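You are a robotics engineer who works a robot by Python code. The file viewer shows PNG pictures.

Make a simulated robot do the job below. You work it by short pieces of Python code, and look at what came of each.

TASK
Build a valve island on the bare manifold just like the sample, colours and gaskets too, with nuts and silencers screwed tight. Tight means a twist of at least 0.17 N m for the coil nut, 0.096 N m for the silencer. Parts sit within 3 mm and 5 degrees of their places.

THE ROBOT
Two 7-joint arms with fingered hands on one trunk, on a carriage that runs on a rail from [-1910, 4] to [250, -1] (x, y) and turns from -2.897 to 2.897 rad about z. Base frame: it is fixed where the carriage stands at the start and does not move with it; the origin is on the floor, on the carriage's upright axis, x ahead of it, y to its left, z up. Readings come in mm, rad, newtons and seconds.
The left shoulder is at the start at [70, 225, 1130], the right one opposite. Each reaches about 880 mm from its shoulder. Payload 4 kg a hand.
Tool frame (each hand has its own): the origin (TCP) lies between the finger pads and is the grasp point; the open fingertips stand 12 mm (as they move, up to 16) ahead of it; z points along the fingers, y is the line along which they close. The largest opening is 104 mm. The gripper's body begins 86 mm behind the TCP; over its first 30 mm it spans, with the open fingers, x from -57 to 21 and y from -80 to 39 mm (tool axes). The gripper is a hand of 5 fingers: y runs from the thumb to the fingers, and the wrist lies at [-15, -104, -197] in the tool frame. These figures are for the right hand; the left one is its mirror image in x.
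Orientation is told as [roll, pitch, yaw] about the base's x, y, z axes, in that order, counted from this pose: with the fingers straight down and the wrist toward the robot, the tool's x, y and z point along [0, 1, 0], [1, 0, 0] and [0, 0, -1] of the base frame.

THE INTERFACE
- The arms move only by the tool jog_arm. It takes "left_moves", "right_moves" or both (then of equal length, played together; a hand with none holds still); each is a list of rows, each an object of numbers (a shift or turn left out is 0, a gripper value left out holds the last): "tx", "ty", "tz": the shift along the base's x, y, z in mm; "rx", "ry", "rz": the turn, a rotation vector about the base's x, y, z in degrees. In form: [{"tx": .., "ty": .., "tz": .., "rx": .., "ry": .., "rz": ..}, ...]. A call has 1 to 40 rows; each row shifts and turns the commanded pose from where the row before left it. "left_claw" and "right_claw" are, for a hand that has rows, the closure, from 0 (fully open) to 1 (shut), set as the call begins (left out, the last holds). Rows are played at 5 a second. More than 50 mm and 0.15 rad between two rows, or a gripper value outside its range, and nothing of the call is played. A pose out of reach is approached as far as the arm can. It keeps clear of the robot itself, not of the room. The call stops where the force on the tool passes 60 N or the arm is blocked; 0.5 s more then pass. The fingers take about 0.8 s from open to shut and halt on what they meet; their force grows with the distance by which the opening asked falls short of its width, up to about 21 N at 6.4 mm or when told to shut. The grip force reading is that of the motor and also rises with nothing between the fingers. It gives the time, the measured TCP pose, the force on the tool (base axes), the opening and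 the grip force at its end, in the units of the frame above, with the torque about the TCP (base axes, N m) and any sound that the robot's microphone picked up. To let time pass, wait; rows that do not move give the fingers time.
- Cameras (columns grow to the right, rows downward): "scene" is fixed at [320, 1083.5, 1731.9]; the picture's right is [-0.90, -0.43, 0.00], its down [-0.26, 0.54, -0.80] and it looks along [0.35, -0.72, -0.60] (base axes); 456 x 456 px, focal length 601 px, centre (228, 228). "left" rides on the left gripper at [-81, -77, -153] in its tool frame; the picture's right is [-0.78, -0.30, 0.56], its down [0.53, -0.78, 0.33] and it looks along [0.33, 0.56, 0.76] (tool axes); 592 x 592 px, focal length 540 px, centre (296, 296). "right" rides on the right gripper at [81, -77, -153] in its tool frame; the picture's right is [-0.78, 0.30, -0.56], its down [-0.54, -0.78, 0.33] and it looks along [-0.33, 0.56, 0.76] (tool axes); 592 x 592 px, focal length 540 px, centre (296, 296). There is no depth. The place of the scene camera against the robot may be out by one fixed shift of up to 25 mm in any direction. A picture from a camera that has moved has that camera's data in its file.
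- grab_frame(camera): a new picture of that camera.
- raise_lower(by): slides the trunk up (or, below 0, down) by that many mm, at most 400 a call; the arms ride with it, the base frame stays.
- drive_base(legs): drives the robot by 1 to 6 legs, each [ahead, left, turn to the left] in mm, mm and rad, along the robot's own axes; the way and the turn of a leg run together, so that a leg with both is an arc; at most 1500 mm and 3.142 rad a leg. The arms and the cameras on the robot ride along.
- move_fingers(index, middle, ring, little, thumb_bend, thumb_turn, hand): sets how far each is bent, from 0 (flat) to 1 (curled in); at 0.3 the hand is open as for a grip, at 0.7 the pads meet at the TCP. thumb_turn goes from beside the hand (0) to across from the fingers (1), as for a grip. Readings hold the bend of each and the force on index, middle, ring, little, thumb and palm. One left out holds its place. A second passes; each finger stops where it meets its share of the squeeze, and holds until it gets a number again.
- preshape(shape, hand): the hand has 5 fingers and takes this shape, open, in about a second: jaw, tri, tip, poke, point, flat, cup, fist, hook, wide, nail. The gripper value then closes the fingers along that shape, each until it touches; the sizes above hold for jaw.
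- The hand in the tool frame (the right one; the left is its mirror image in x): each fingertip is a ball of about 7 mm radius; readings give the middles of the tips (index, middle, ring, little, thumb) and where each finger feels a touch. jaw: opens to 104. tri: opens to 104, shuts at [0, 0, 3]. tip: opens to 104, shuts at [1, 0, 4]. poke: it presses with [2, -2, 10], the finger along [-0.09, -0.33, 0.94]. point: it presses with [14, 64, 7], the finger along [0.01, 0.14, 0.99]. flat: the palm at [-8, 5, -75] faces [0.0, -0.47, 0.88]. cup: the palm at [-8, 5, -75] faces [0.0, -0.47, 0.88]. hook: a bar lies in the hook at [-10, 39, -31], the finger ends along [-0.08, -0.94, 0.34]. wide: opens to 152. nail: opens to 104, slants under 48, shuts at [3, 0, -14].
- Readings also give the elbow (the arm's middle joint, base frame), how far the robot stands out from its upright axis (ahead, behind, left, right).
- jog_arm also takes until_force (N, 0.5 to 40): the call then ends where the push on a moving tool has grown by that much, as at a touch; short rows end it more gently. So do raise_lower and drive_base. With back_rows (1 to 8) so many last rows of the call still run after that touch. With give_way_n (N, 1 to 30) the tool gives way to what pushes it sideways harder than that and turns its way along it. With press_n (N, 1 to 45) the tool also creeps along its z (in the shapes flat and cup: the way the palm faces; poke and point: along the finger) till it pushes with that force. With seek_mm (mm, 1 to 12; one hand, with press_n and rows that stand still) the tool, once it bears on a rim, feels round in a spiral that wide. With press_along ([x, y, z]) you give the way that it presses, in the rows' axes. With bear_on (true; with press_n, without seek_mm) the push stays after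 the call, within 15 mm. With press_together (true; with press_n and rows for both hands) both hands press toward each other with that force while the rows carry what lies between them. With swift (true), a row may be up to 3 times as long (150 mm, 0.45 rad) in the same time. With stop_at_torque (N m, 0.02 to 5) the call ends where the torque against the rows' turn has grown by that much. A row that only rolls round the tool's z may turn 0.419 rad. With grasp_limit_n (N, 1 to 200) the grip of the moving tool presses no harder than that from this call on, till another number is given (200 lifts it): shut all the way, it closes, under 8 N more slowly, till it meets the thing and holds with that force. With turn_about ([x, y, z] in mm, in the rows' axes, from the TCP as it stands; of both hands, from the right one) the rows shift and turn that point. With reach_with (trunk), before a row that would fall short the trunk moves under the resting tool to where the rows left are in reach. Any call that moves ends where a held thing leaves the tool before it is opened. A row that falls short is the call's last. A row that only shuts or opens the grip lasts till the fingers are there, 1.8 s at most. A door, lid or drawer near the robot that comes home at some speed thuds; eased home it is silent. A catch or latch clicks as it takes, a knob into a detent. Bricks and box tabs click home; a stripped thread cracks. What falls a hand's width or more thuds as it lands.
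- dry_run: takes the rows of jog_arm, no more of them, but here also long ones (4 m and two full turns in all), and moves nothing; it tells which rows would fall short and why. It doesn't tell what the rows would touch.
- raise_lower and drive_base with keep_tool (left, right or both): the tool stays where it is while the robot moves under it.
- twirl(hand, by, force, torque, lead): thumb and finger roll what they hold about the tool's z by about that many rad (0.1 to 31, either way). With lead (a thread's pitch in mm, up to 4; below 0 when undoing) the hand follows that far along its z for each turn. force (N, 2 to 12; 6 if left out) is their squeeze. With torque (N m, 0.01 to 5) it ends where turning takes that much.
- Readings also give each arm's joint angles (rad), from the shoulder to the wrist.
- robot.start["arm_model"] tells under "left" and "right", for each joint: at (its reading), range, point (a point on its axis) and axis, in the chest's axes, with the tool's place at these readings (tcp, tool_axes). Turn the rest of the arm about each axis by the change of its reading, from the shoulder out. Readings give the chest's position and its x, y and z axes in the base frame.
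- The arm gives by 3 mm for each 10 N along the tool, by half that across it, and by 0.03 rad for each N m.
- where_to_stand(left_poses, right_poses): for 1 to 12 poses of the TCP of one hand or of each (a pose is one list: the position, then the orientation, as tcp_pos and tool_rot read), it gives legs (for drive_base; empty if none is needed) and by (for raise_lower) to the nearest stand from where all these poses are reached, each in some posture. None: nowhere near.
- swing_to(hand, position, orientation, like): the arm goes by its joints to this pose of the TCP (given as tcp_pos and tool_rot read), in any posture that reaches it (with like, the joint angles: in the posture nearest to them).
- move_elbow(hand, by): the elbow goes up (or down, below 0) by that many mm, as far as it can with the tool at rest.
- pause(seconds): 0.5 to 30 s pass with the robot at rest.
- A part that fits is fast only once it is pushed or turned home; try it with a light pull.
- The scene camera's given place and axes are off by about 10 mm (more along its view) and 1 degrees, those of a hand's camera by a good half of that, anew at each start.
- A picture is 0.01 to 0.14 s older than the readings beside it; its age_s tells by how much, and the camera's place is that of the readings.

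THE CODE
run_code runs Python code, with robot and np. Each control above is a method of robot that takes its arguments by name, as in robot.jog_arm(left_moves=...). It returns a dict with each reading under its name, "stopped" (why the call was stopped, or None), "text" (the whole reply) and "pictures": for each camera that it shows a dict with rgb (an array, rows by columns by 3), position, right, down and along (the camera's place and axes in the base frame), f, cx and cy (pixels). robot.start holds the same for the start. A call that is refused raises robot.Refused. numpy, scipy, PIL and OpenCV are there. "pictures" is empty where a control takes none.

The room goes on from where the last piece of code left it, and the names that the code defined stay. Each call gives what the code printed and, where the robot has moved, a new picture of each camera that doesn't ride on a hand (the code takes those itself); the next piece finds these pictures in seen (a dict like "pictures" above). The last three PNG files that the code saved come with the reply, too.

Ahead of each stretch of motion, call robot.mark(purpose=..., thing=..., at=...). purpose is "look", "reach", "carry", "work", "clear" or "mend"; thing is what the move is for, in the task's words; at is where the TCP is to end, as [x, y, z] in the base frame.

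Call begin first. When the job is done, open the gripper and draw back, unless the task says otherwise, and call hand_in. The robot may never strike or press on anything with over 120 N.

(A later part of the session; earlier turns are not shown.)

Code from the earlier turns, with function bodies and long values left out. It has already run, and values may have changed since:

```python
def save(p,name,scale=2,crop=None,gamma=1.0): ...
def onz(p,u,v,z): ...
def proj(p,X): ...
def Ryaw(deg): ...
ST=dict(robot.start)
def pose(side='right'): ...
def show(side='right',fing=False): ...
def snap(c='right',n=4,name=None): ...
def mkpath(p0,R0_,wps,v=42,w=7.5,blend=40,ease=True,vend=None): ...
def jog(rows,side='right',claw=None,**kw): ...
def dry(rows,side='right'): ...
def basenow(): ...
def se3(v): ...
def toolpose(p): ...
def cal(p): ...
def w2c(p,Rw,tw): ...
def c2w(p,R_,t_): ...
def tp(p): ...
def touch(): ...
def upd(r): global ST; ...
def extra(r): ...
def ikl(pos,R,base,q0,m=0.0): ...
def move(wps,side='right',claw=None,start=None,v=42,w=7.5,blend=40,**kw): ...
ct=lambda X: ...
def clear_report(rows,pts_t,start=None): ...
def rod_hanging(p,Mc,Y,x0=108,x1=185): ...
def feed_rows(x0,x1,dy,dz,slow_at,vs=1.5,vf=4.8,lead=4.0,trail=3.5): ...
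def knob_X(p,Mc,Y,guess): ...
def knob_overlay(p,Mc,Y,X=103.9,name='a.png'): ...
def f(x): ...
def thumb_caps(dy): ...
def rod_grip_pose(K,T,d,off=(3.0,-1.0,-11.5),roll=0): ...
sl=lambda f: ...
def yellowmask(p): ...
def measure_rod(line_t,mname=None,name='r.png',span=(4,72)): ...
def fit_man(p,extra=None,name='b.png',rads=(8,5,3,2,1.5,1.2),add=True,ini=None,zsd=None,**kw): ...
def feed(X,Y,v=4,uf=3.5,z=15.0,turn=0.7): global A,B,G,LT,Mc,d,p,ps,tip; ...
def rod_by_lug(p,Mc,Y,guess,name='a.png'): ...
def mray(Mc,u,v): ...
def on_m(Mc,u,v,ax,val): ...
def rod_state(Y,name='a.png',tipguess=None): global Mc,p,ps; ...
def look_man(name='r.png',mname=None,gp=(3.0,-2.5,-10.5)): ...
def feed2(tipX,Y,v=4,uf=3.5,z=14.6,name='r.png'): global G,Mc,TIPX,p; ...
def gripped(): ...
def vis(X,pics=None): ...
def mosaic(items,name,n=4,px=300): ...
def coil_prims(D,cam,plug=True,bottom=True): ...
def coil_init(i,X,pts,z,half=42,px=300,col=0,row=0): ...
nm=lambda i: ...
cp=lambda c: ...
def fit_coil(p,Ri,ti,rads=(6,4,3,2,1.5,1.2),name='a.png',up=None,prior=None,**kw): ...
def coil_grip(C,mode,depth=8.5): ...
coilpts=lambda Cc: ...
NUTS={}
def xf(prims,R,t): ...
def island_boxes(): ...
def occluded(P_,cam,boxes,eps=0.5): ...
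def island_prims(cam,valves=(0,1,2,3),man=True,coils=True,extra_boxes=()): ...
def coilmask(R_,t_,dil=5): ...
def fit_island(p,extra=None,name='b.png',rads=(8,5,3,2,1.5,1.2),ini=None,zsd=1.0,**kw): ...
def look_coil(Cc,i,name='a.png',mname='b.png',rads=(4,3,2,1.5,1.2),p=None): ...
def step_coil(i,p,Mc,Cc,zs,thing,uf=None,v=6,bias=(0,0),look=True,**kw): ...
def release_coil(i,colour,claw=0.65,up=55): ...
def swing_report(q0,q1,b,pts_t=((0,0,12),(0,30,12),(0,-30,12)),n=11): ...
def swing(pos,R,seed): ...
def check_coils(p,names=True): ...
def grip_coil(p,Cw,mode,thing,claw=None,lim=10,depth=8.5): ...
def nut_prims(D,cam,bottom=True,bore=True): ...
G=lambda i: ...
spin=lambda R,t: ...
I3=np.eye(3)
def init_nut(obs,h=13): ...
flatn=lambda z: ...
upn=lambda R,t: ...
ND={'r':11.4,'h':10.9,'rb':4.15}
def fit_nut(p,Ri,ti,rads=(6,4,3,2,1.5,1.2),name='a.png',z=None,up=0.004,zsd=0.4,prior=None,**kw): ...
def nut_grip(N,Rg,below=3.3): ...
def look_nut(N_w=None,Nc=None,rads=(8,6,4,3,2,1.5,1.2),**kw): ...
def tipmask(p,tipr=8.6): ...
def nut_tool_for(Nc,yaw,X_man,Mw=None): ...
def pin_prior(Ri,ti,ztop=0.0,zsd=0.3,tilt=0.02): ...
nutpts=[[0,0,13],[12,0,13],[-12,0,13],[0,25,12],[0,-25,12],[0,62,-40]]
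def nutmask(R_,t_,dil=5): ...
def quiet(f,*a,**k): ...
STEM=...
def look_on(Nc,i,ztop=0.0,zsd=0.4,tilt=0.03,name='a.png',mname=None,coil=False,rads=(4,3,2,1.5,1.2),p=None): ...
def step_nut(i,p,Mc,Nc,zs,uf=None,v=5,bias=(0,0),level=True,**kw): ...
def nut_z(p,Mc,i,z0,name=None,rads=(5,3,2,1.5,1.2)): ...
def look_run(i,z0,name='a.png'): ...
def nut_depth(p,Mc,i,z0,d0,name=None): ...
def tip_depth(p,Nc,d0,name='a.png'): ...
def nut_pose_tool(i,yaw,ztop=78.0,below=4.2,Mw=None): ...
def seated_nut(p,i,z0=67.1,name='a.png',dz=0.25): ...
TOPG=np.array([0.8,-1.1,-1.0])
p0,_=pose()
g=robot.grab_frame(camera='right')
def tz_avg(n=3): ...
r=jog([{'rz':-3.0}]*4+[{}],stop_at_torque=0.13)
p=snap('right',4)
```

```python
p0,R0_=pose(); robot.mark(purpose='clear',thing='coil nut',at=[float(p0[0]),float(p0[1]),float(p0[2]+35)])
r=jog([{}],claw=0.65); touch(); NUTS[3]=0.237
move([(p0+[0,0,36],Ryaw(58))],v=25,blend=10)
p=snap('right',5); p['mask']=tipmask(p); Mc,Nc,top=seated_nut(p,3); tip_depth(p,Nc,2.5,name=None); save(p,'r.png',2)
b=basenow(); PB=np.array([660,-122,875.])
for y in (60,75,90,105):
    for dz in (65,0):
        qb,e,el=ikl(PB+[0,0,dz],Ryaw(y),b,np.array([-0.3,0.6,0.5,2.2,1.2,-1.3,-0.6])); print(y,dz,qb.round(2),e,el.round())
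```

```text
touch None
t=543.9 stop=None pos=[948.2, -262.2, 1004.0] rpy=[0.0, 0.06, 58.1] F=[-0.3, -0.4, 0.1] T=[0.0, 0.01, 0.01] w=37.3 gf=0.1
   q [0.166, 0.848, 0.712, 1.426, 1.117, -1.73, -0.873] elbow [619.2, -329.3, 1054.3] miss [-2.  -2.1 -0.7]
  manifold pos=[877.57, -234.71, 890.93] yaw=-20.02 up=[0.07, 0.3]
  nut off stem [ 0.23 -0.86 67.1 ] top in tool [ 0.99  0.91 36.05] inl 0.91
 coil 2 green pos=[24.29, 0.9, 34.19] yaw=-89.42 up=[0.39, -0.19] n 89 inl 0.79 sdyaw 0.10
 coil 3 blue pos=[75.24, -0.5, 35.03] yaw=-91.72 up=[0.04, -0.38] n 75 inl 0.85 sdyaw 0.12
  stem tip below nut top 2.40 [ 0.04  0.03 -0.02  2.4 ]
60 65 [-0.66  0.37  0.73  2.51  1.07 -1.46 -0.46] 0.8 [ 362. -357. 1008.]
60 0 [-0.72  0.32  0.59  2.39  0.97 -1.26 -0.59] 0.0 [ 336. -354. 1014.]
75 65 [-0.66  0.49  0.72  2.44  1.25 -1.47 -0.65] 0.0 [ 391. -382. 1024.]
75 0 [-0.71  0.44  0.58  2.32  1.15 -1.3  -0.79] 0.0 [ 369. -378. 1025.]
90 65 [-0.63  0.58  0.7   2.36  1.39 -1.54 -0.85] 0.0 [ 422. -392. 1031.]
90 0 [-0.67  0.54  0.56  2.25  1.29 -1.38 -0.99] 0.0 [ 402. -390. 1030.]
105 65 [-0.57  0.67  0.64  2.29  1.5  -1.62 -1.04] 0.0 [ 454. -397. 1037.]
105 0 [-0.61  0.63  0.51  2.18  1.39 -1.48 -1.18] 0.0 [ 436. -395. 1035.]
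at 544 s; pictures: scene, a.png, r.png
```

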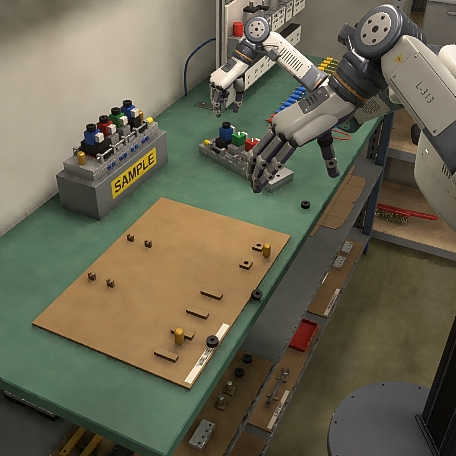

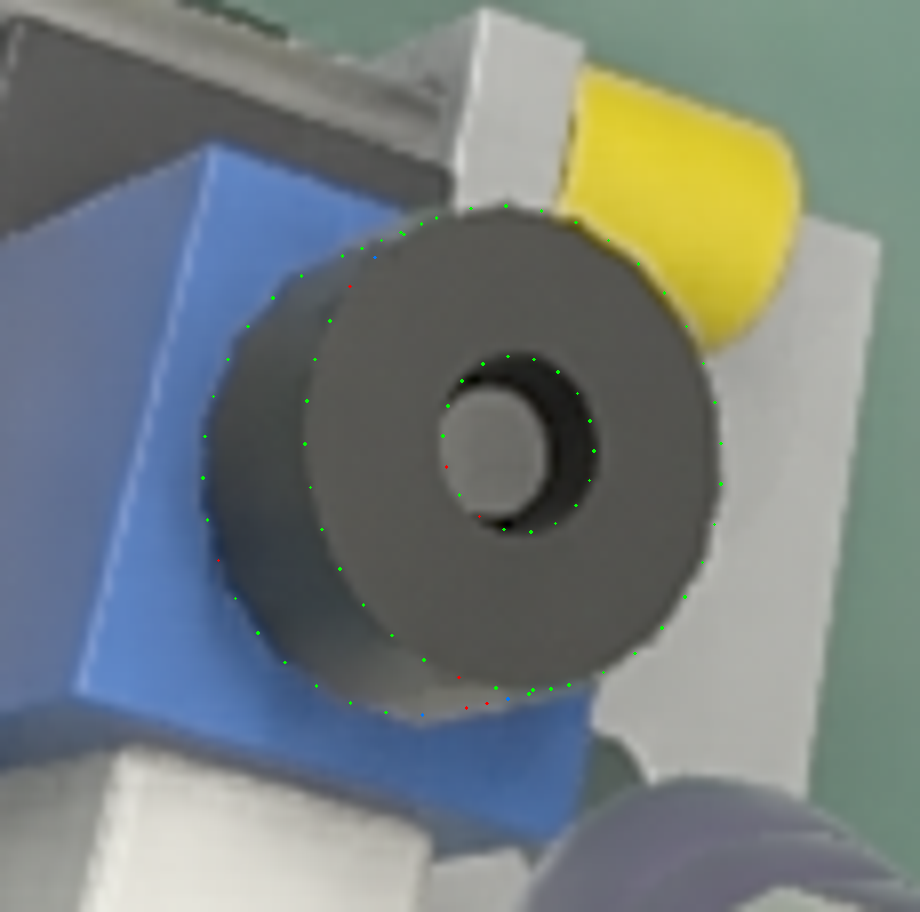

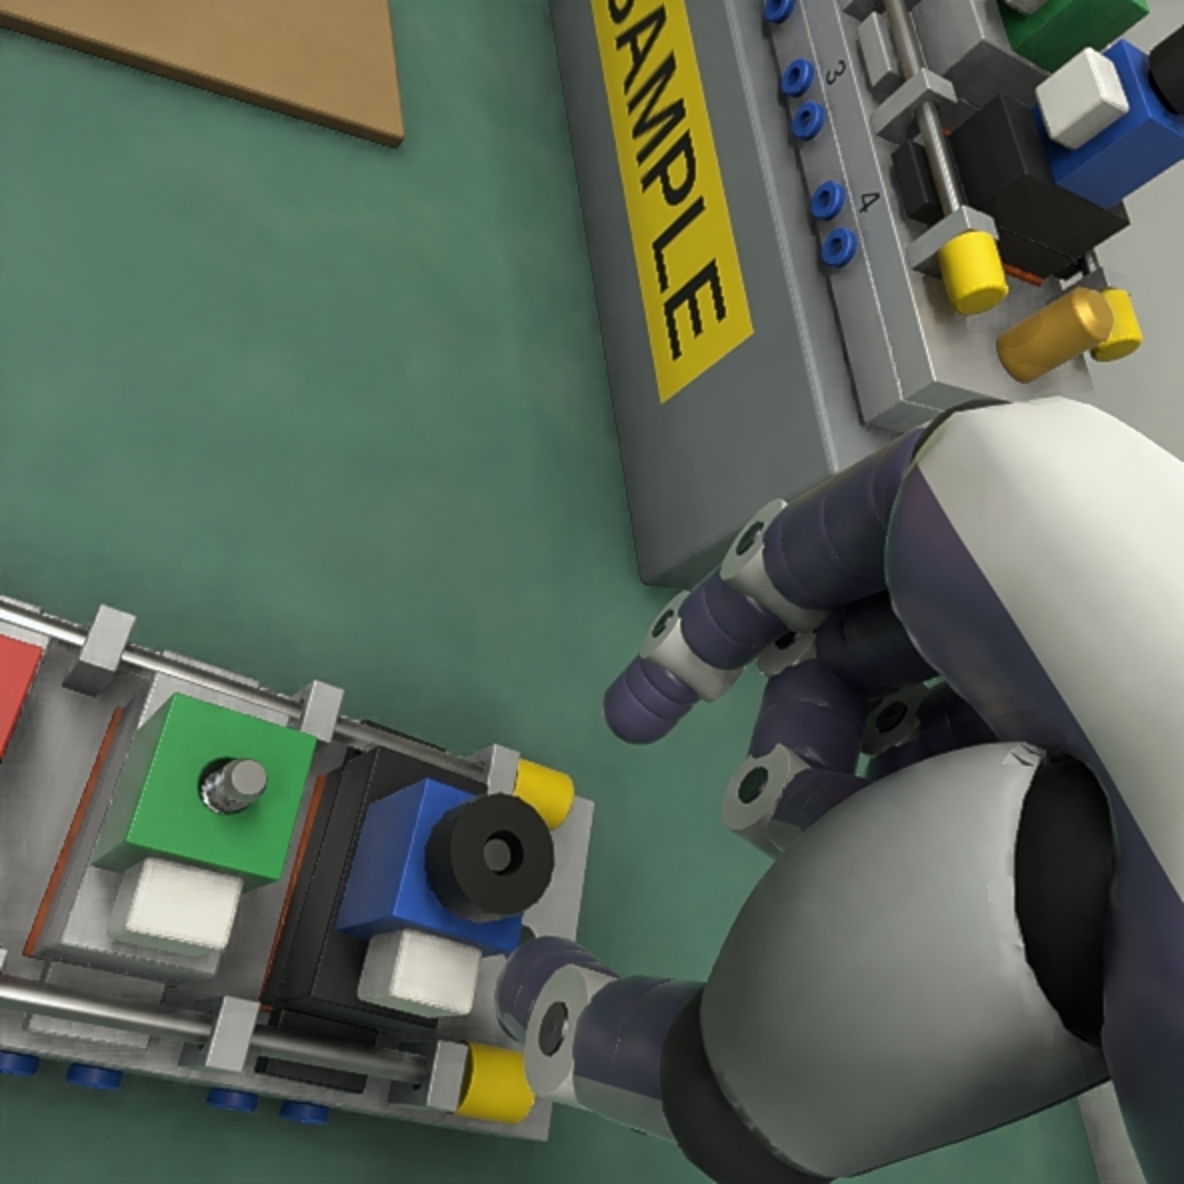

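```python
p0,R0_=pose(); RB=Ryaw(88)
wps=[((770,-150,1000),Ryaw(78)),(PB+[0,0,68],RB)]
rows=mkpath(p0,R0_,wps); print(dry(rows)['text'][:100]); clear_report(rows,nutpts)
robot.mark(purpose='reach',thing='coil nut',at=[float(v) for v in PB])
move(wps)
p=snap('right',4); p['mask']=tipmask(p); save(p,'r.png',2,gamma=0.8)
print(proj(cal(p),PB))
```

```text
every row is in reach
right fingertips at the last pose, as now bent (base frame): [[662.0, -94.0, 9
[ 938. -256. 1004.] [ 0.14  0.83  0.73  1.47  1.12 -1.74 -0.87] 0.0 [ 617. -330. 1049.] held: sample 119 man 25 zmin 991 | hand: sample 110 man 112 | arm: man 203
[ 906. -235. 1003.] [ 0.08  0.77  0.77  1.62  1.15 -1.8  -0.84] 0.0 [ 598. -327. 1032.] held: sample 150 man 24 zmin 990 | hand: sample 121 man 106 | arm: man 199
[ 873. -215. 1002.] [ 0.02  0.72  0.79  1.75  1.18 -1.84 -0.82] 0.0 [ 581. -324. 1018.] held: sample 185 man 24 zmin 989 | hand: sample 145 man 110 | arm: man 198
[ 839. -194. 1002.] [-0.02  0.66  0.8   1.88  1.22 -1.88 -0.79] 0.0 [ 564. -319. 1005.] held: sample 223 man 23 zmin 989 | hand: sample 177 man 116 | arm: man 199
[ 805. -172. 1001.] [-0.06  0.61  0.8   2.    1.25 -1.91 -0.77] 0.0 [ 547. -315.  994.] held: sample 260 man 24 zmin 988 | hand: sample 212 man 122 | arm: man 202
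[ 772. -152.  999.] [-0.1   0.56  0.79  2.11  1.27 -1.93 -0.75] 0.0 [ 529. -310.  984.] held: sample 298 man 50 zmin 986 | hand: sample 248 man 127 | arm: man 206
[ 737. -142.  983.] [-0.18  0.49  0.79  2.21  1.28 -1.93 -0.78] 0.0 [ 498. -306.  973.] held: sample 334 man 66 zmin 970 | hand: sample 284 man 120 | arm: man 211
[ 704. -133.  966.] [-0.26  0.41  0.79  2.29  1.27 -1.92 -0.83] 0.0 [ 464. -302.  965.] held: sample 367 man 87 zmin 953 | hand: sample 320 man 112 | arm: man 215
[ 670. -125.  948.] [-0.34  0.33  0.77  2.36  1.25 -1.9  -0.89] 0.0 [ 426. -299.  961.] held: sample 401 man 118 zmin 935 | hand: sample 356 man 115 | arm: man 217
[ 660. -122.  943.] [-0.37  0.31  0.77  2.38  1.24 -1.89 -0.91] 0.0 [ 415. -297.  961.] held: sample 411 man 128 zmin 930 | hand: sample 366 man 118 | arm: man 217
t=546.4 stop=None pos=[661.1, -120.7, 940.5] rpy=[-0.06, 0.0, 87.49] F=[0.3, -0.6, 0.3] T=[0.01, -0.01, 0.02] w=37.3 gf=0.1
   q [-0.548, 0.487, 0.714, 2.381, 1.332, -1.635, -0.84] elbow [414.4, -365.3, 1002.4] miss [ 1.1  1.3 -2.5]
[215.19 441.73]
at 546 s; pictures: scene, r.png
```

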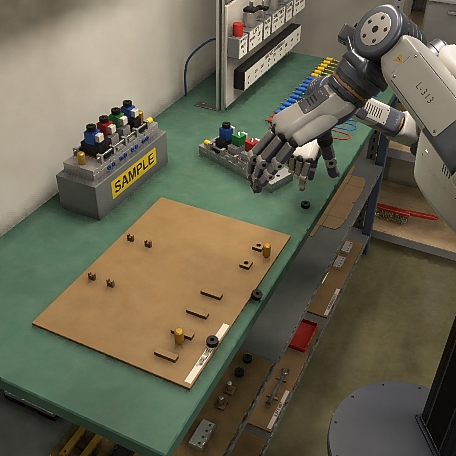

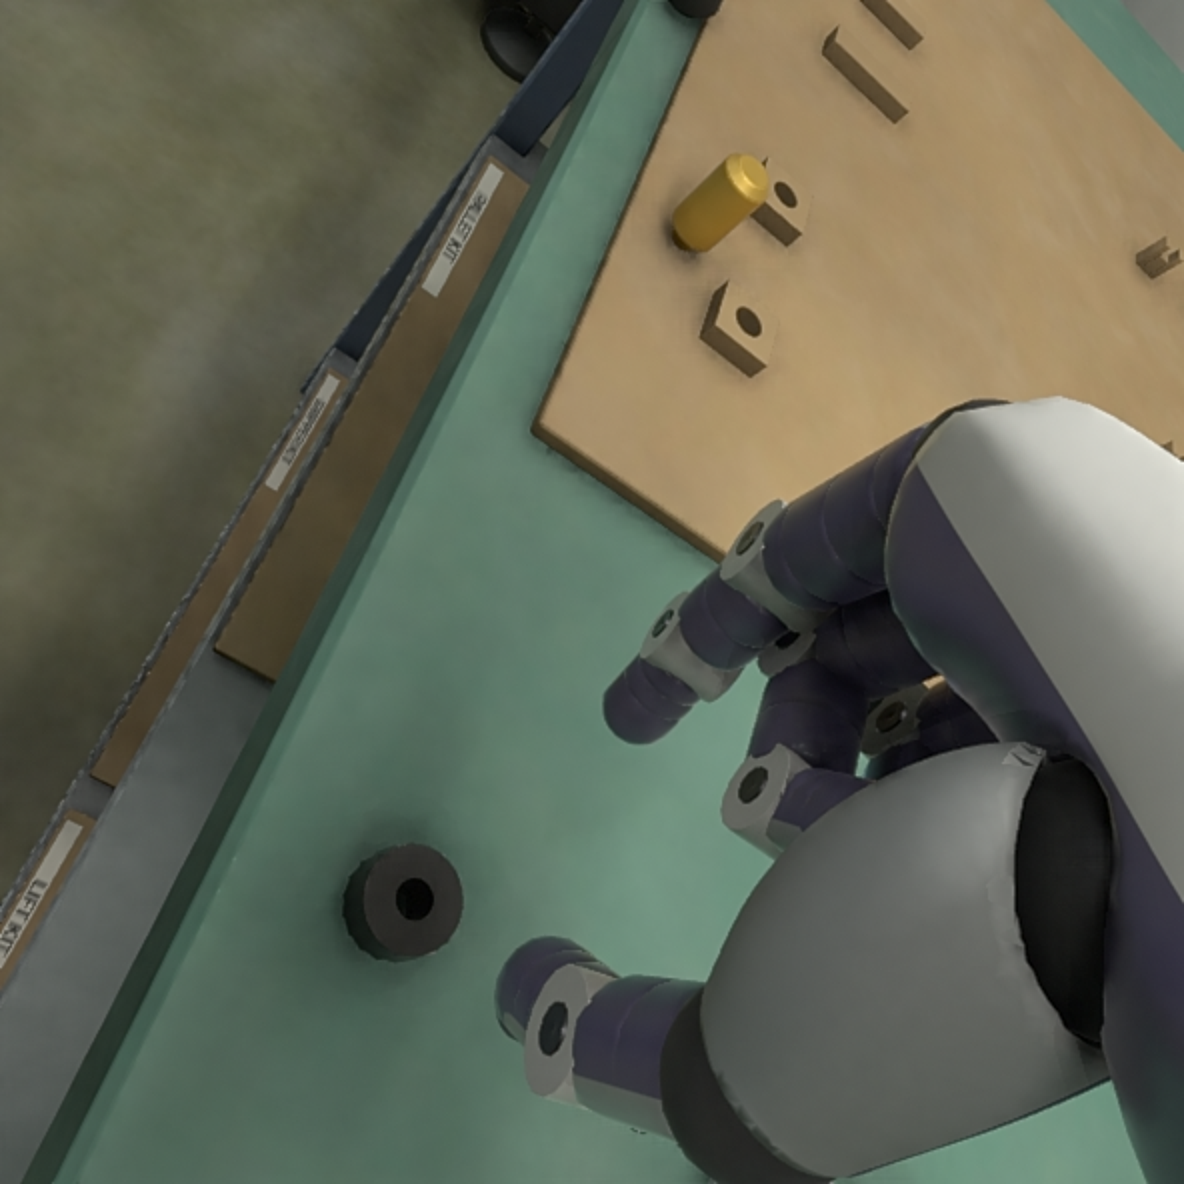

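```python
def pick_nut(p,Nw,Rg,lim=6):
    tg=nut_grip(Nw,Rg); robot.mark(purpose='reach',thing='coil nut',at=[float(v) for v in tg])
    move([(tg-Rg[:,2]*18,Rg),(tg-Rg[:,2]*1.5,None)],start=tp(p),v=18,blend=10); touch()
    p=snap('right',4); p['mask']=tipmask(p); Ri,ti=w2c(p,*Nw)
    def pr(x):
        dR,dt=se3(x); Rw,tw=c2w(p,Ri@dR,ti+Ri@dt); return np.r_[(Rw[:,2]-Nw[0][:,2])/0.005,(tw[2]-Nw[1][2])/0.5]
    Nc=fit_nut(p,Ri,ti,rads=(10,8,6,4,3,2,1.5,1.2),prior=pr); top=ct(Nc[0]@[0,0,ND['h']]+Nc[1]); d=top-np.array([0.6,-1.2,0.1]); print('top in tool',top.round(2),'error',d.round(2))
    if abs(d[0])>1.3 or abs(d[1])>2.2 or abs(d[2])>1.1:
        dw=toolpose(p)[0]@d*0.8; r=jog([dict(tx=float(dw[0]),ty=float(dw[1]),tz=float(dw[2]))]); show()
        p,Nc=look_nut(Nw,name=None,up=None); print('top in tool',ct(Nc[0]@[0,0,ND['h']]+Nc[1]).round(2))
    return p,Nc
X=onz(cal(p),207.3,449.3,874.6); print(X)
Nc=fit_nut(p,*w2c(p,I3,X-[0,0,ND['h']]),rads=(6,4,3,2,1.5,1.2),z=863.6,zsd=0.6); Nw=c2w(p,*Nc)
p,Nc=pick_nut(p,Nw,RB)
```

```text
[ 658.   -126.18  874.6 ]
  view 195 n 79 / 80 med 0.251 inl 0.84
 nut pos=[657.9, -126.43, 864.15] yaw=-0.00 up=[-0.04, 0.04] [0.15 0.11 0.36] [0.2 0.2]
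   tool pos=[2.73, -5.66, 77.42] xaxis=[-0.999, 0.044, 0.001] zaxis=[-0.001, 0.002, -1.0]
t=547.8 stop=None pos=[658.7, -125.3, 877.5] rpy=[0.06, 0.06, 88.64] F=[-0.4, 0.1, -0.5] T=[-0.02, -0.02, -0.02] w=37.3 gf=0.1
   q [-0.586, 0.407, 0.616, 2.262, 1.229, -1.539, -1.021] elbow [385.1, -353.0, 996.9] miss [0.57 0.14 0.55]
  touch None
  view 196 n 78 / 80 med 0.32 inl 0.82
 nut pos=[657.71, -126.67, 864.22] yaw=-0.00 up=[0.07, 0.1] [0.14 0.11 0.23] [0.21 0.2 ]
   tool pos=[0.08, -1.71, 13.9] xaxis=[-1.0, 0.024, -0.003] zaxis=[0.003, 0.002, -1.0]
top in tool [ 0.11 -1.69  3.  ] error [-0.49 -0.49  2.9 ]
t=548.3 stop=None pos=[657.8, -125.6, 875.3] rpy=[0.06, 0.06, 88.64] F=[0.5, 0.0, 0.5] T=[-0.01, -0.03, -0.04] w=37.3 gf=0.0
  view 197 n 75 / 80 med 0.262 inl 0.84
 nut pos=[657.57, -126.11, 863.93] yaw=0.00 up=[0.07, 0.25] [0.17 0.15 0.29] [0.33 0.28]
   tool pos=[0.84, -1.05, 11.8] xaxis=[-1.0, 0.025, -0.002] zaxis=[0.002, 0.003, -1.0]
top in tool [ 0.86 -1.02  0.9 ]
at 548 s; pictures: scene, a.png
```

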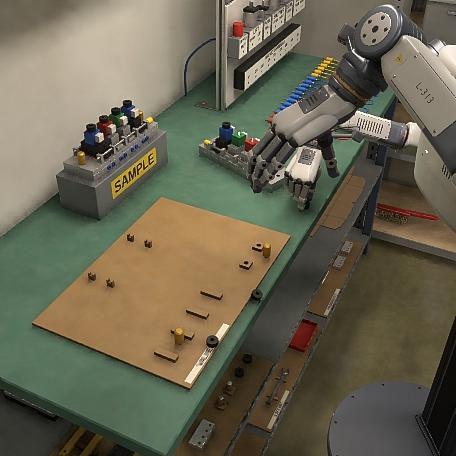

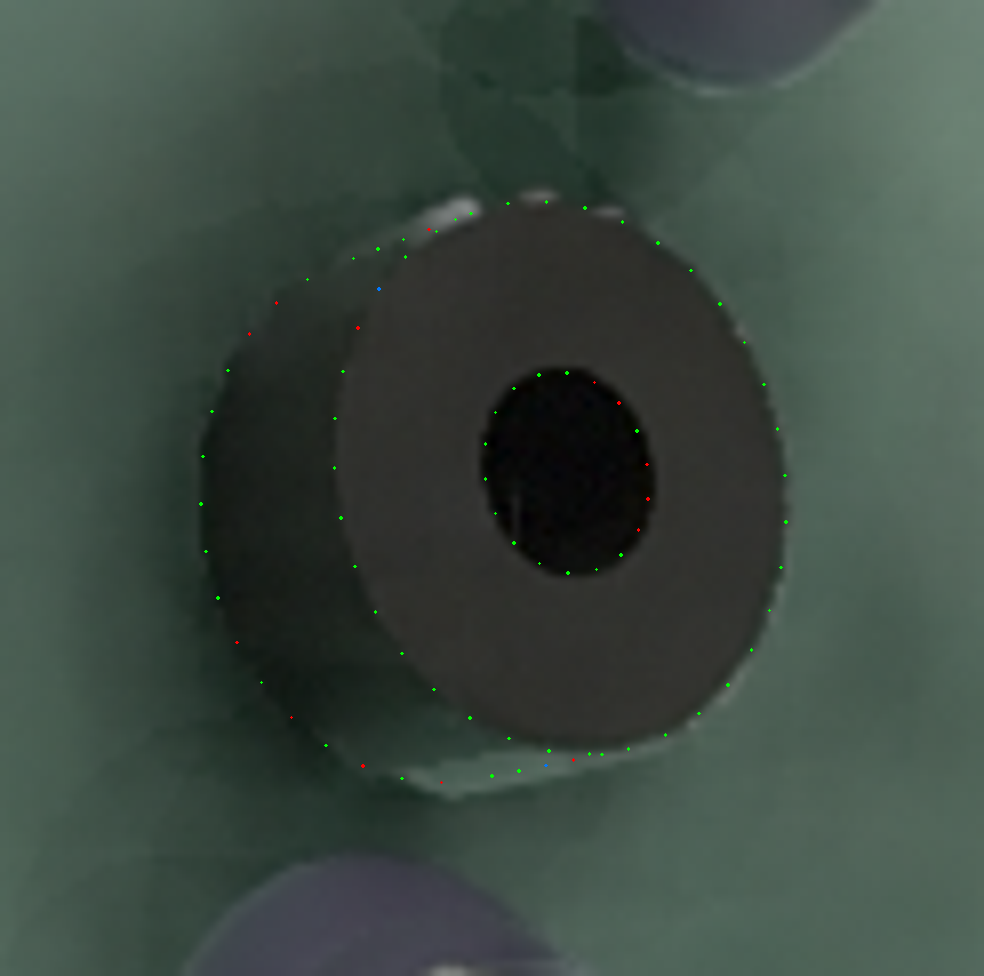

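```python
def close_nut(Nc,lim=6):
    r=jog([{}]*3,claw=1.0,grasp_limit_n=lim); show(); touch(); assert gripped()
    p=snap('right',4); p['mask']=tipmask(p); Nc=fit_nut(p,*Nc,rads=(6,4,3,2,1.5,1.2),prior=pin_prior(*Nc,ztop=0.0,zsd=0.3,tilt=0.02)); return p,Nc
p,Nc=close_nut(Nc)
pt,Rt=nut_tool_for(Nc,70,np.r_[STEM[0][:2],84]); print(pt)
p0,R0_=pose(); wps=[(p0+[0,0,35],None),((730,-160,992),Ryaw(80)),(pt+[0,0,7],Rt),(pt,None)]
rows=mkpath(p0,R0_,wps); print(dry(rows)['text'][:100]); clear_report(rows,nutpts)
robot.mark(purpose='carry',thing='coil nut',at=[float(v) for v in pt])
move(wps,v=38); touch(); assert gripped()
p,Nc,Mc=look_on(Nc,0,mname='b.png',coil=True)
```

```text
t=550.1 stop=None pos=[657.8, -125.7, 875.3] rpy=[0.06, 0.06, 88.64] F=[-0.5, 0.5, 0.4] T=[0.02, 0.0, -0.02] w=21.6 gf=5.7
  touch [[0.2, 8.9, 4.4], None, None, None, [-0.3, -13.9, 2.8]]
  view 198 n 62 / 80 med 0.24 inl 0.71
 nut pos=[657.17, -128.43, 864.86] yaw=0.00 up=[0.56, 0.0] [0.15 0.13 0.22] [0.42 0.31]
   tool pos=[1.19, -3.28, 10.87] xaxis=[-1.0, 0.025, 0.007] zaxis=[-0.007, -0.001, -1.0]
[ 809.78 -205.44  985.95]
every row is in reach
right fingertips at the last pose, as now bent (base frame): [[815.0, -192.0, 
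[ 658. -126.  885.] [-0.59  0.41  0.63  2.28  1.24 -1.55 -1.01] 0.0 [ 387. -355. 1000.] held: sample 413 man 129 zmin 872 | hand: sample 369 man 87 | arm: man 176
[ 666. -130.  919.] [-0.56  0.46  0.7   2.32  1.31 -1.61 -0.92] 0.0 [ 405. -362. 1004.] held: sample 405 man 119 zmin 906 | hand: sample 360 man 99 | arm: man 196
[ 690. -141.  947.] [-0.51  0.53  0.77  2.3   1.37 -1.65 -0.84] 0.0 [ 432. -369. 1008.] held: sample 381 man 93 zmin 934 | hand: sample 334 man 104 | arm: man 210
[ 714. -152.  974.] [-0.46  0.6   0.82  2.26  1.42 -1.68 -0.77] 0.0 [ 460. -375. 1015.] held: sample 357 man 75 zmin 961 | hand: sample 308 man 114 | arm: man 227
[ 741. -166.  992.] [-0.42  0.67  0.86  2.19  1.44 -1.7  -0.73] 0.0 [ 483. -379. 1023.] held: sample 330 man 63 zmin 979 | hand: sample 279 man 110 | arm: man 236
[ 775. -186.  993.] [-0.39  0.71  0.87  2.08  1.43 -1.68 -0.73] 0.0 [ 499. -381. 1030.] held: sample 291 man 26 zmin 980 | hand: sample 243 man 102 | arm: man 234
[ 805. -203.  990.] [-0.35  0.75  0.86  1.98  1.4  -1.66 -0.74] 0.0 [ 513. -383. 1035.] held: sample 257 man 11 zmin 977 | hand: sample 211 man 96 | arm: man 231
[ 810. -205.  986.] [-0.35  0.75  0.85  1.96  1.39 -1.65 -0.75] 0.0 [ 514. -382. 1035.] held: sample 252 man 7 zmin 973 | hand: sample 207 man 91 | arm: man 228
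t=552.4 stop=None pos=[810.6, -206.0, 985.8] rpy=[0.11, -0.06, 69.56] F=[0.0, 0.3, -0.1] T=[-0.01, -0.02, 0.01] w=21.6 gf=5.7
   q [-0.34, 0.75, 0.846, 1.953, 1.388, -1.648, -0.745] elbow [514.8, -379.5, 1032.4] miss [ 0.82 -0.56 -0.15]
  touch [[0.0, 8.8, 4.4], None, None, None, [-0.4, -14.3, 3.2]]
  view 199 n 59 / 80 med 0.265 inl 0.8
 nut pos=[808.8, -208.16, 975.04] yaw=-19.02 up=[0.33, -0.96] [0.17 0.14 0.26] [0.46 0.32]
   tool pos=[0.97, -2.99, 11.22] xaxis=[-1.0, 0.025, 0.008] zaxis=[-0.008, -0.014, -1.0]
 manifold pos=[878.14, -235.3, 891.84] yaw=-20.05 up=[-0.27, 0.2]
 nut in manifold pos=[-73.97, 1.59, 83.63] yaw=1.03 up=[0.97, -0.88] off stem [1.08 1.14 8.23]
  view 199 n 123 / 162 med 0.137 inl 0.89
 island pos=[878.14, -235.3, 891.84] yaw=-20.05 up=[-0.27, 0.2] [0.03 0.07 0.15] [0.11 0.08 0.03]
 coil 0 blue pos=[-75.12, 0.86, 34.54] yaw=-89.39 up=[0.05, -0.3] n 75 inl 0.87 sdyaw 0.10
 coil 1 not visible 16
 coil 2 not visible 0
 coil 3 not visible 0
at 552 s; pictures: scene, a.png, b.png
```

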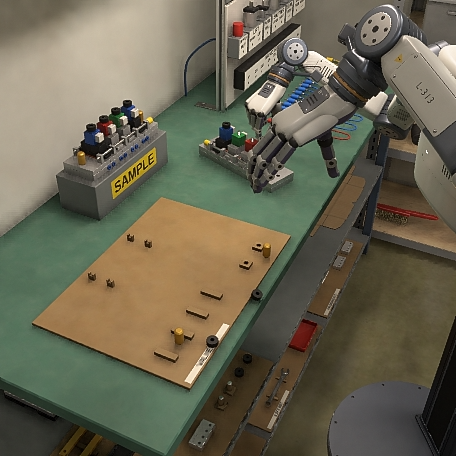

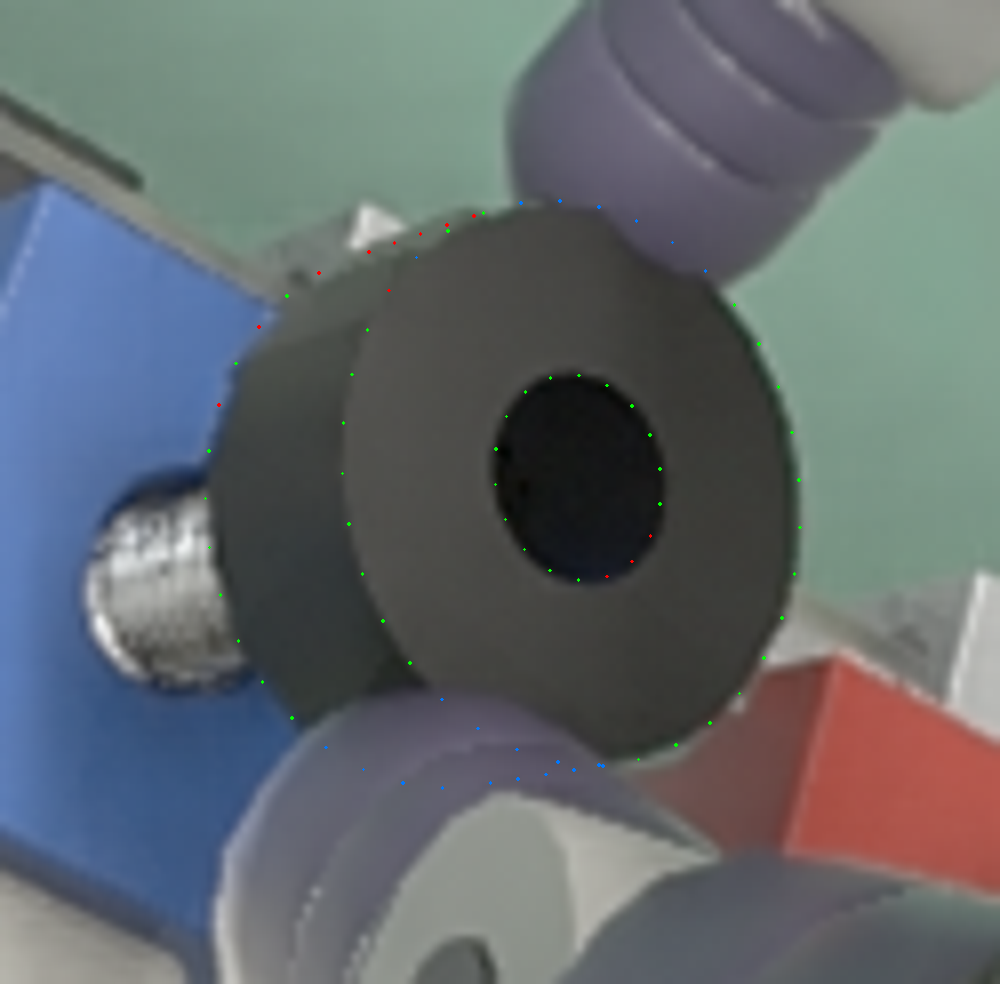

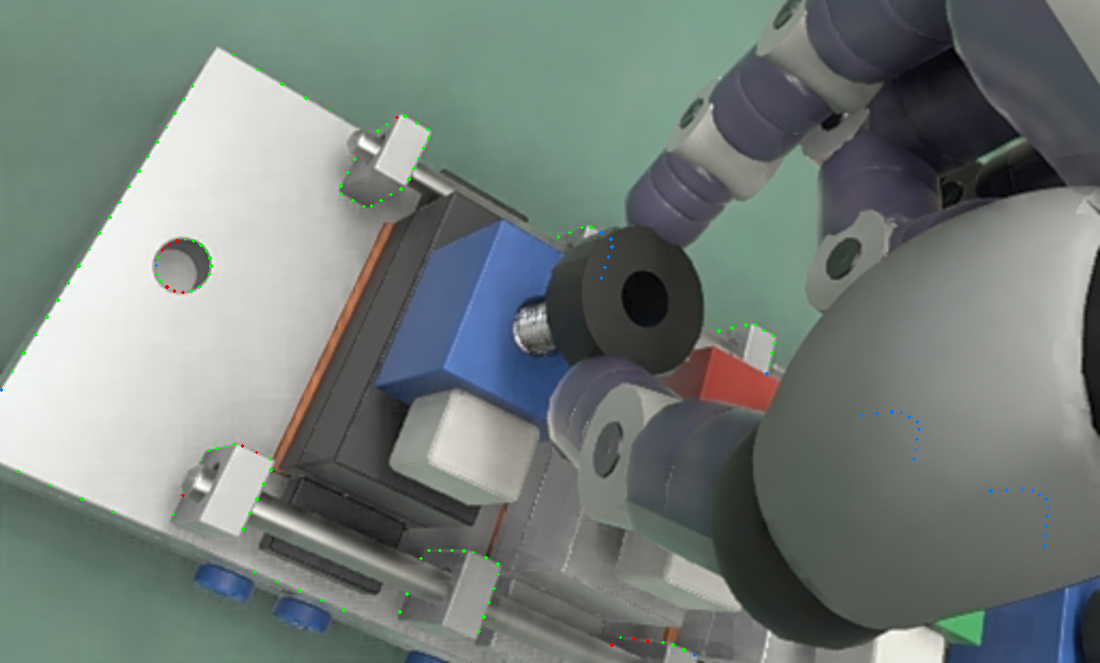

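```python
step_nut(0,p,Mc,Nc,[81.5,80],level=False,bias=(0.3,0.3))
p,Nc,Mc=look_on(Nc,0,zsd=0.2)
```

```text
t=553.3 stop=None pos=[810.1, -204.9, 981.7] rpy=[-0.17, 0.0, 69.56] F=[0.5, -0.4, -0.7] T=[0.04, 0.0, 0.02] w=21.6 gf=5.9
   q [-0.347, 0.74, 0.848, 1.96, 1.381, -1.641, -0.754] elbow [511.6, -382.1, 1029.0] miss [ 0.31  1.33 -0.93]
  touch [[-0.1, 8.8, 3.8], None, None, None, [0.5, -14.5, 2.4]]
  view 200 n 58 / 80 med 0.271 inl 0.81
 nut pos=[808.12, -207.27, 971.74] yaw=-19.00 up=[-0.12, -0.8] [0.12 0.11 0.17] [0.46 0.31]
   tool pos=[0.99, -3.03, 11.07] xaxis=[-1.0, 0.025, 0.005] zaxis=[-0.005, -0.014, -1.0]
 manifold pos=[878.21, -234.22, 891.56] yaw=-20.10 up=[-0.07, 0.14]
 nut in manifold pos=[-74.92, 1.06, 80.33] yaw=1.10 up=[0.27, -0.9] off stem [0.13 0.61 4.93]
at 553 s; pictures: scene, a.png
```

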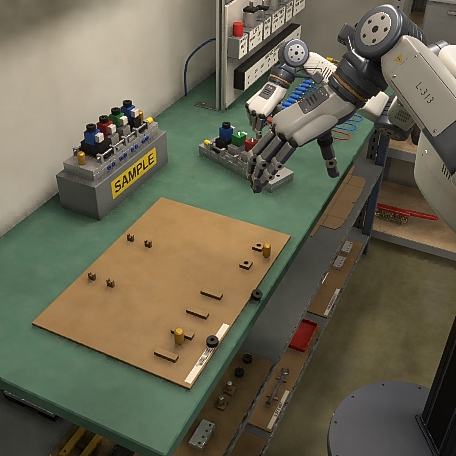

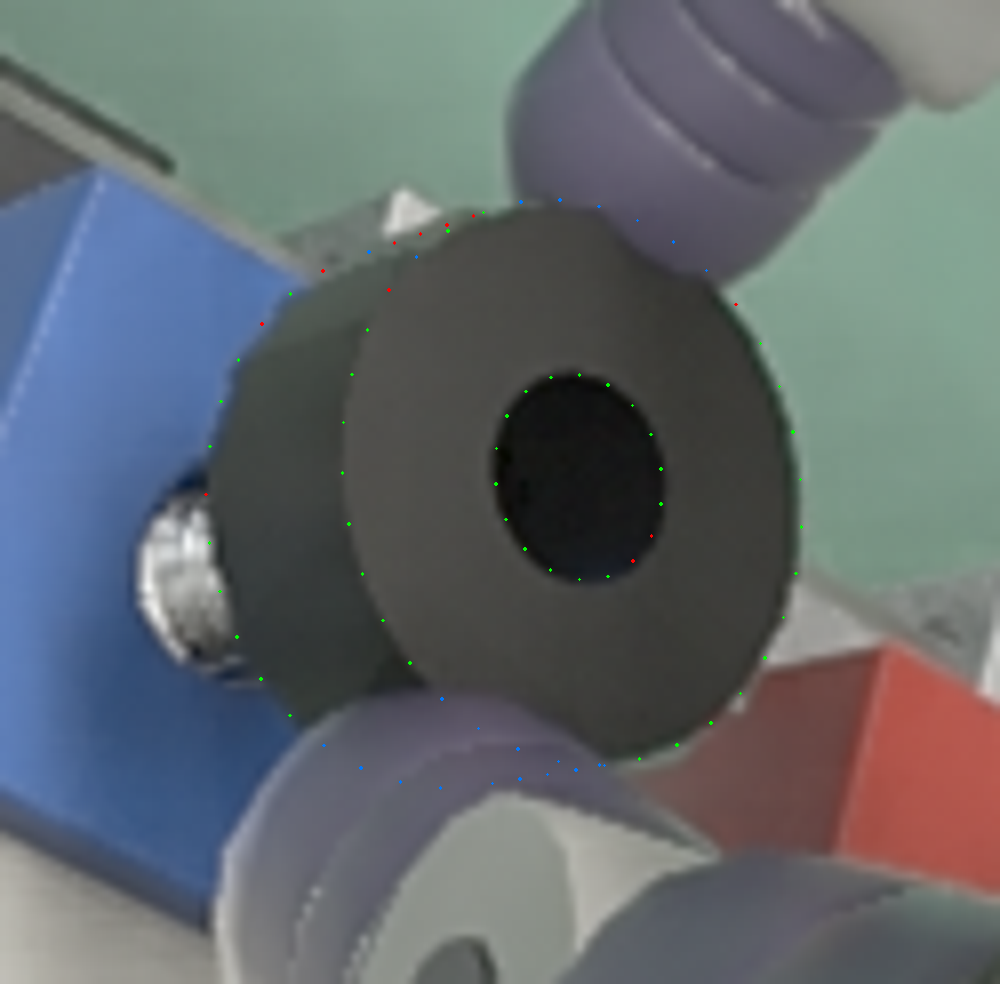

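```python
step_nut(0,p,Mc,Nc,[78,69.3],uf=3,v=2.5,bias=(0.0,0.2),level=False)
p,Nc,Mc=look_on(Nc,0,zsd=0.5,name=None); show(); tip_depth(p,Nc,6.7)
```

```text
t=555.1 stop=None pos=[809.2, -204.9, 972.6] rpy=[-0.23, 0.0, 69.44] F=[-1.0, -1.1, 1.2] T=[-0.02, 0.02, -0.01] w=21.6 gf=6.2
   q [-0.353, 0.726, 0.836, 1.955, 1.367, -1.625, -0.77] elbow [507.1, -379.1, 1028.8] miss [-0.64  0.23  0.82]
  touch [[-0.1, 8.9, 3.8], None, None, None, [-0.1, -14.1, 2.9]]
  view 201 n 61 / 80 med 0.239 inl 0.82
 nut pos=[807.79, -207.96, 961.94] yaw=-19.06 up=[-0.5, 0.95] [0.15 0.14 0.26] [0.37 0.28]
   tool pos=[0.33, -3.25, 11.44] xaxis=[-1.0, 0.025, -0.011] zaxis=[0.011, 0.012, -1.0]
 manifold pos=[877.95, -234.63, 891.24] yaw=-20.12 up=[0.02, 0.2]
 nut in manifold pos=[-74.99, 0.66, 70.77] yaw=1.06 up=[-0.75, 0.53] off stem [ 0.06  0.21 -4.63]
t=555.1 stop=None pos=[809.2, -204.9, 972.6] rpy=[-0.23, 0.0, 69.44] F=[-1.0, -1.1, 1.2] T=[-0.02, 0.02, -0.01] w=21.6 gf=6.2
  stem tip below nut top 6.81 [ 0.09  0.12 -0.08  6.81]
at 555 s; pictures: scene, a.png
```

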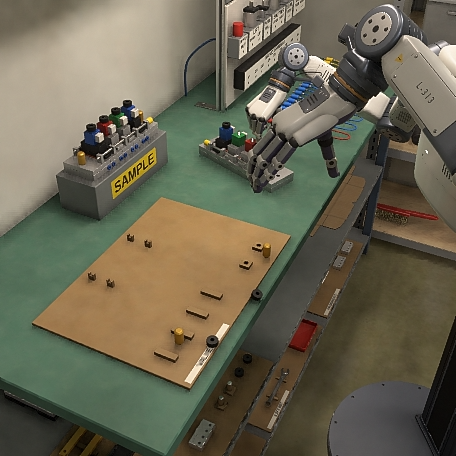

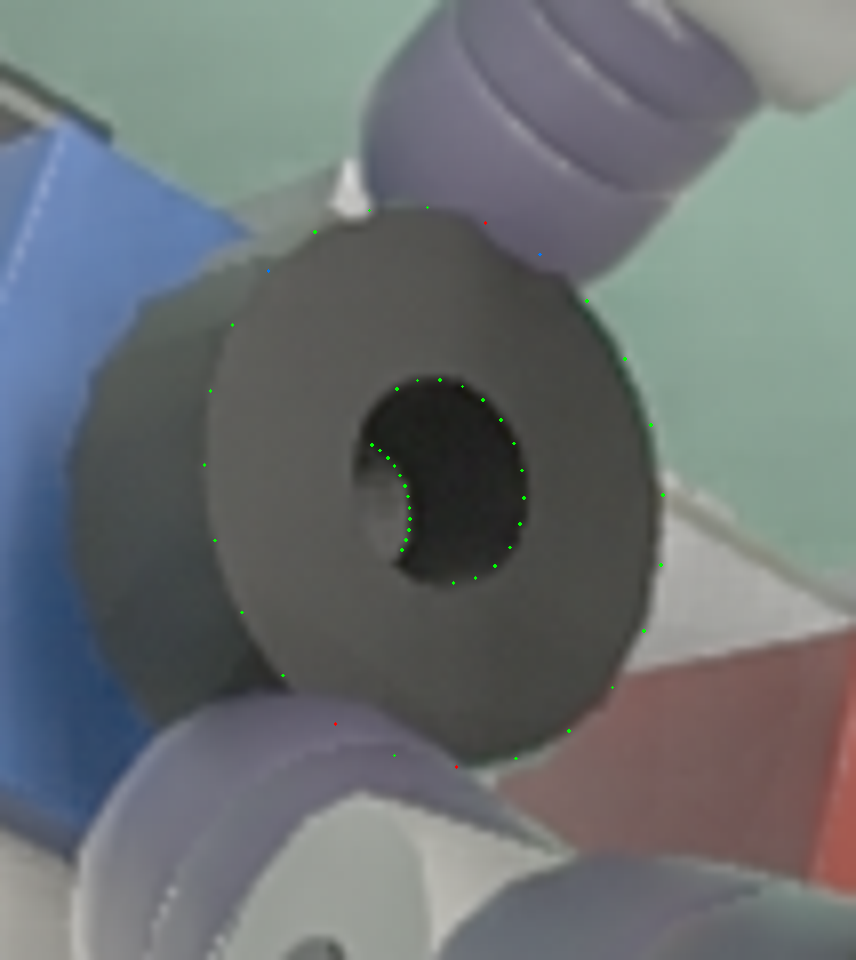

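```python
p0,_=pose(); robot.mark(purpose='work',thing='coil nut',at=[float(p0[0]),float(p0[1]),float(p0[2]-4)])
r=upd(robot.twirl(hand='right',by=21,force=6,lead=1.2)); show(fing=True); extra(r); touch()
p=snap('right',5); p['mask']=tipmask(p); Mc,Nc,top=seated_nut(p,0,z0=67.3,name=None,dz=2); tip_depth(p,Nc,2.9)
```

```text
t=629.4 stop=None pos=[812.3, -212.2, 969.7] rpy=[0.23, 0.06, 9.97] F=[-1.0, 0.4, -0.2] T=[0.0, 0.0, -0.02] w=26.7 gf=0.1
  tips=[[1.4, 15.6, 3.0], [-8.4, -2.3, -59.0], [-24.9, -4.4, -65.2], [-37.4, -5.6, -69.8], [-0.1, -20.7, 1.6]] ff=[0.4, 0.1, 0.0, 0.0, 0.0, 0.0] bend=[0.64, 1.0, 1.0, 1.0, 0.58, 1.0] q=[-0.394, 0.555, 0.791, 2.276, 0.672, -1.55, 0.244] elbow=[460.8, -355.7, 998.2]
  >> ['fingers rolled: 20.996', 'strokes: 31']
  touch [[1.9, 9.2, 2.5], None, None, None, None]
  manifold pos=[878.16, -233.93, 890.77] yaw=-19.97 up=[-0.18, -0.11]
  nut off stem [-0.22  0.29 67.33] top in tool [ 5.5  -2.97  2.14] inl 0.88
 coil 0 blue pos=[-75.54, 1.1, 35.17] yaw=-90.84 up=[-0.11, 0.42] n 62 inl 0.76 sdyaw 0.11
 coil 1 red pos=[-25.74, 0.81, 35.19] yaw=-88.20 up=[-0.03, 0.28] n 55 inl 0.67 sdyaw 0.15
 coil 2 green pos=[23.69, 1.59, 34.18] yaw=-87.84 up=[-0.02, -0.18] n 11 inl 0.55 sdyaw 0.53
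  stem tip below nut top 2.54 [-0.08  0.05  0.16  2.54]
at 629 s; pictures: scene, a.png
```

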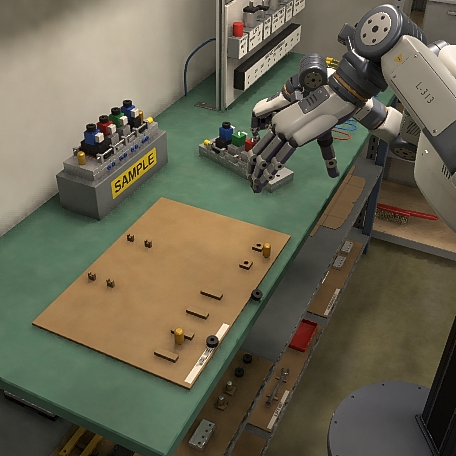

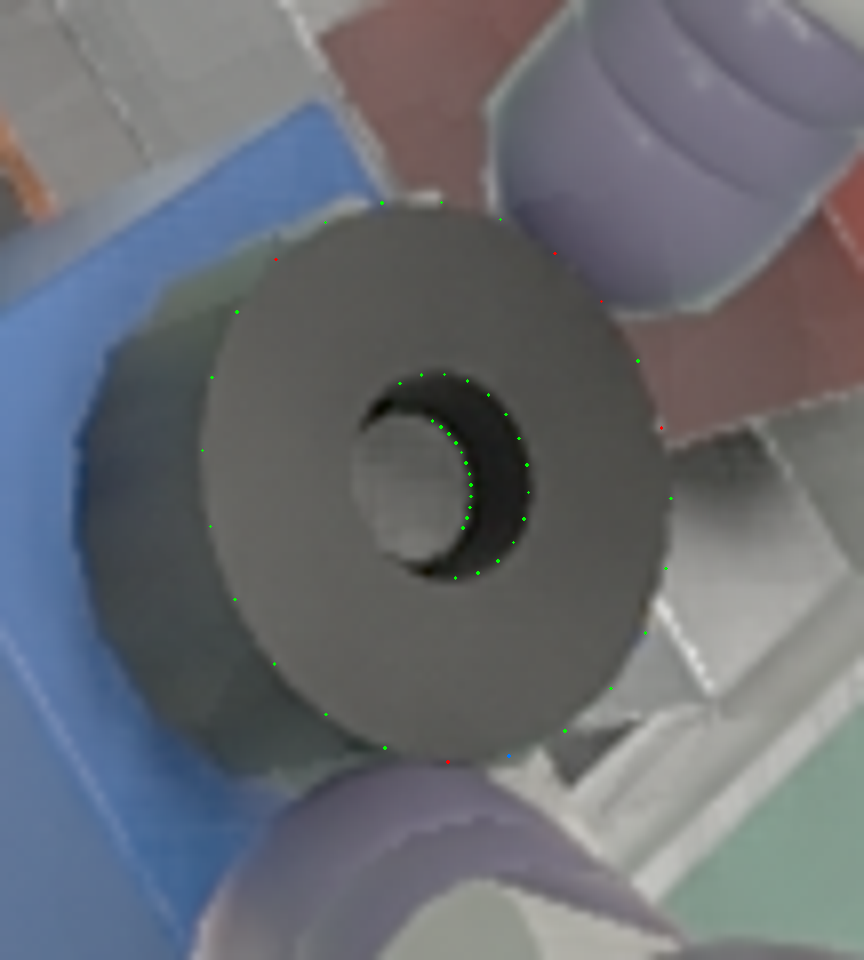

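```python
def centre_on(i,p,top,z0=67.1,claw=0.66,tol=1.2):
    for k in range(2):
        d=toolpose(p)[0]@(top-TOPG)
        if np.abs(top-TOPG).max()<tol and k>0: break
        r=jog([dict(tx=float(d[0]),ty=float(d[1]),tz=float(d[2])),{}],claw=claw if k==0 else None); show(); touch()
        p=snap('right',5); p['mask']=tipmask(p); Mc,Nc,top=seated_nut(p,i,z0=z0)
        if np.abs(top-TOPG).max()<tol*1.4: break
    return p,Mc,Nc,top
p,Mc,Nc,top=centre_on(0,p,top)
```

```text
t=630.3 stop=None pos=[807.8, -209.0, 968.2] rpy=[0.23, 0.06, 9.97] F=[0.2, -0.7, -0.5] T=[0.04, -0.01, -0.03] w=35.1 gf=0.0
  touch None
  manifold pos=[877.81, -235.08, 891.4] yaw=-19.97 up=[-0.18, -0.15]
  nut off stem [ 0.37  0.25 67.11] top in tool [ 0.63 -0.3  -0.79] inl 0.91
 coil 0 blue pos=[-75.17, 1.13, 34.77] yaw=-90.97 up=[0.2, 0.1] n 61 inl 0.87 sdyaw 0.11
 coil 1 red pos=[-25.45, 0.8, 34.16] yaw=-88.49 up=[-0.3, -0.01] n 36 inl 0.67 sdyaw 0.24
at 630 s; pictures: scene, a.png
```

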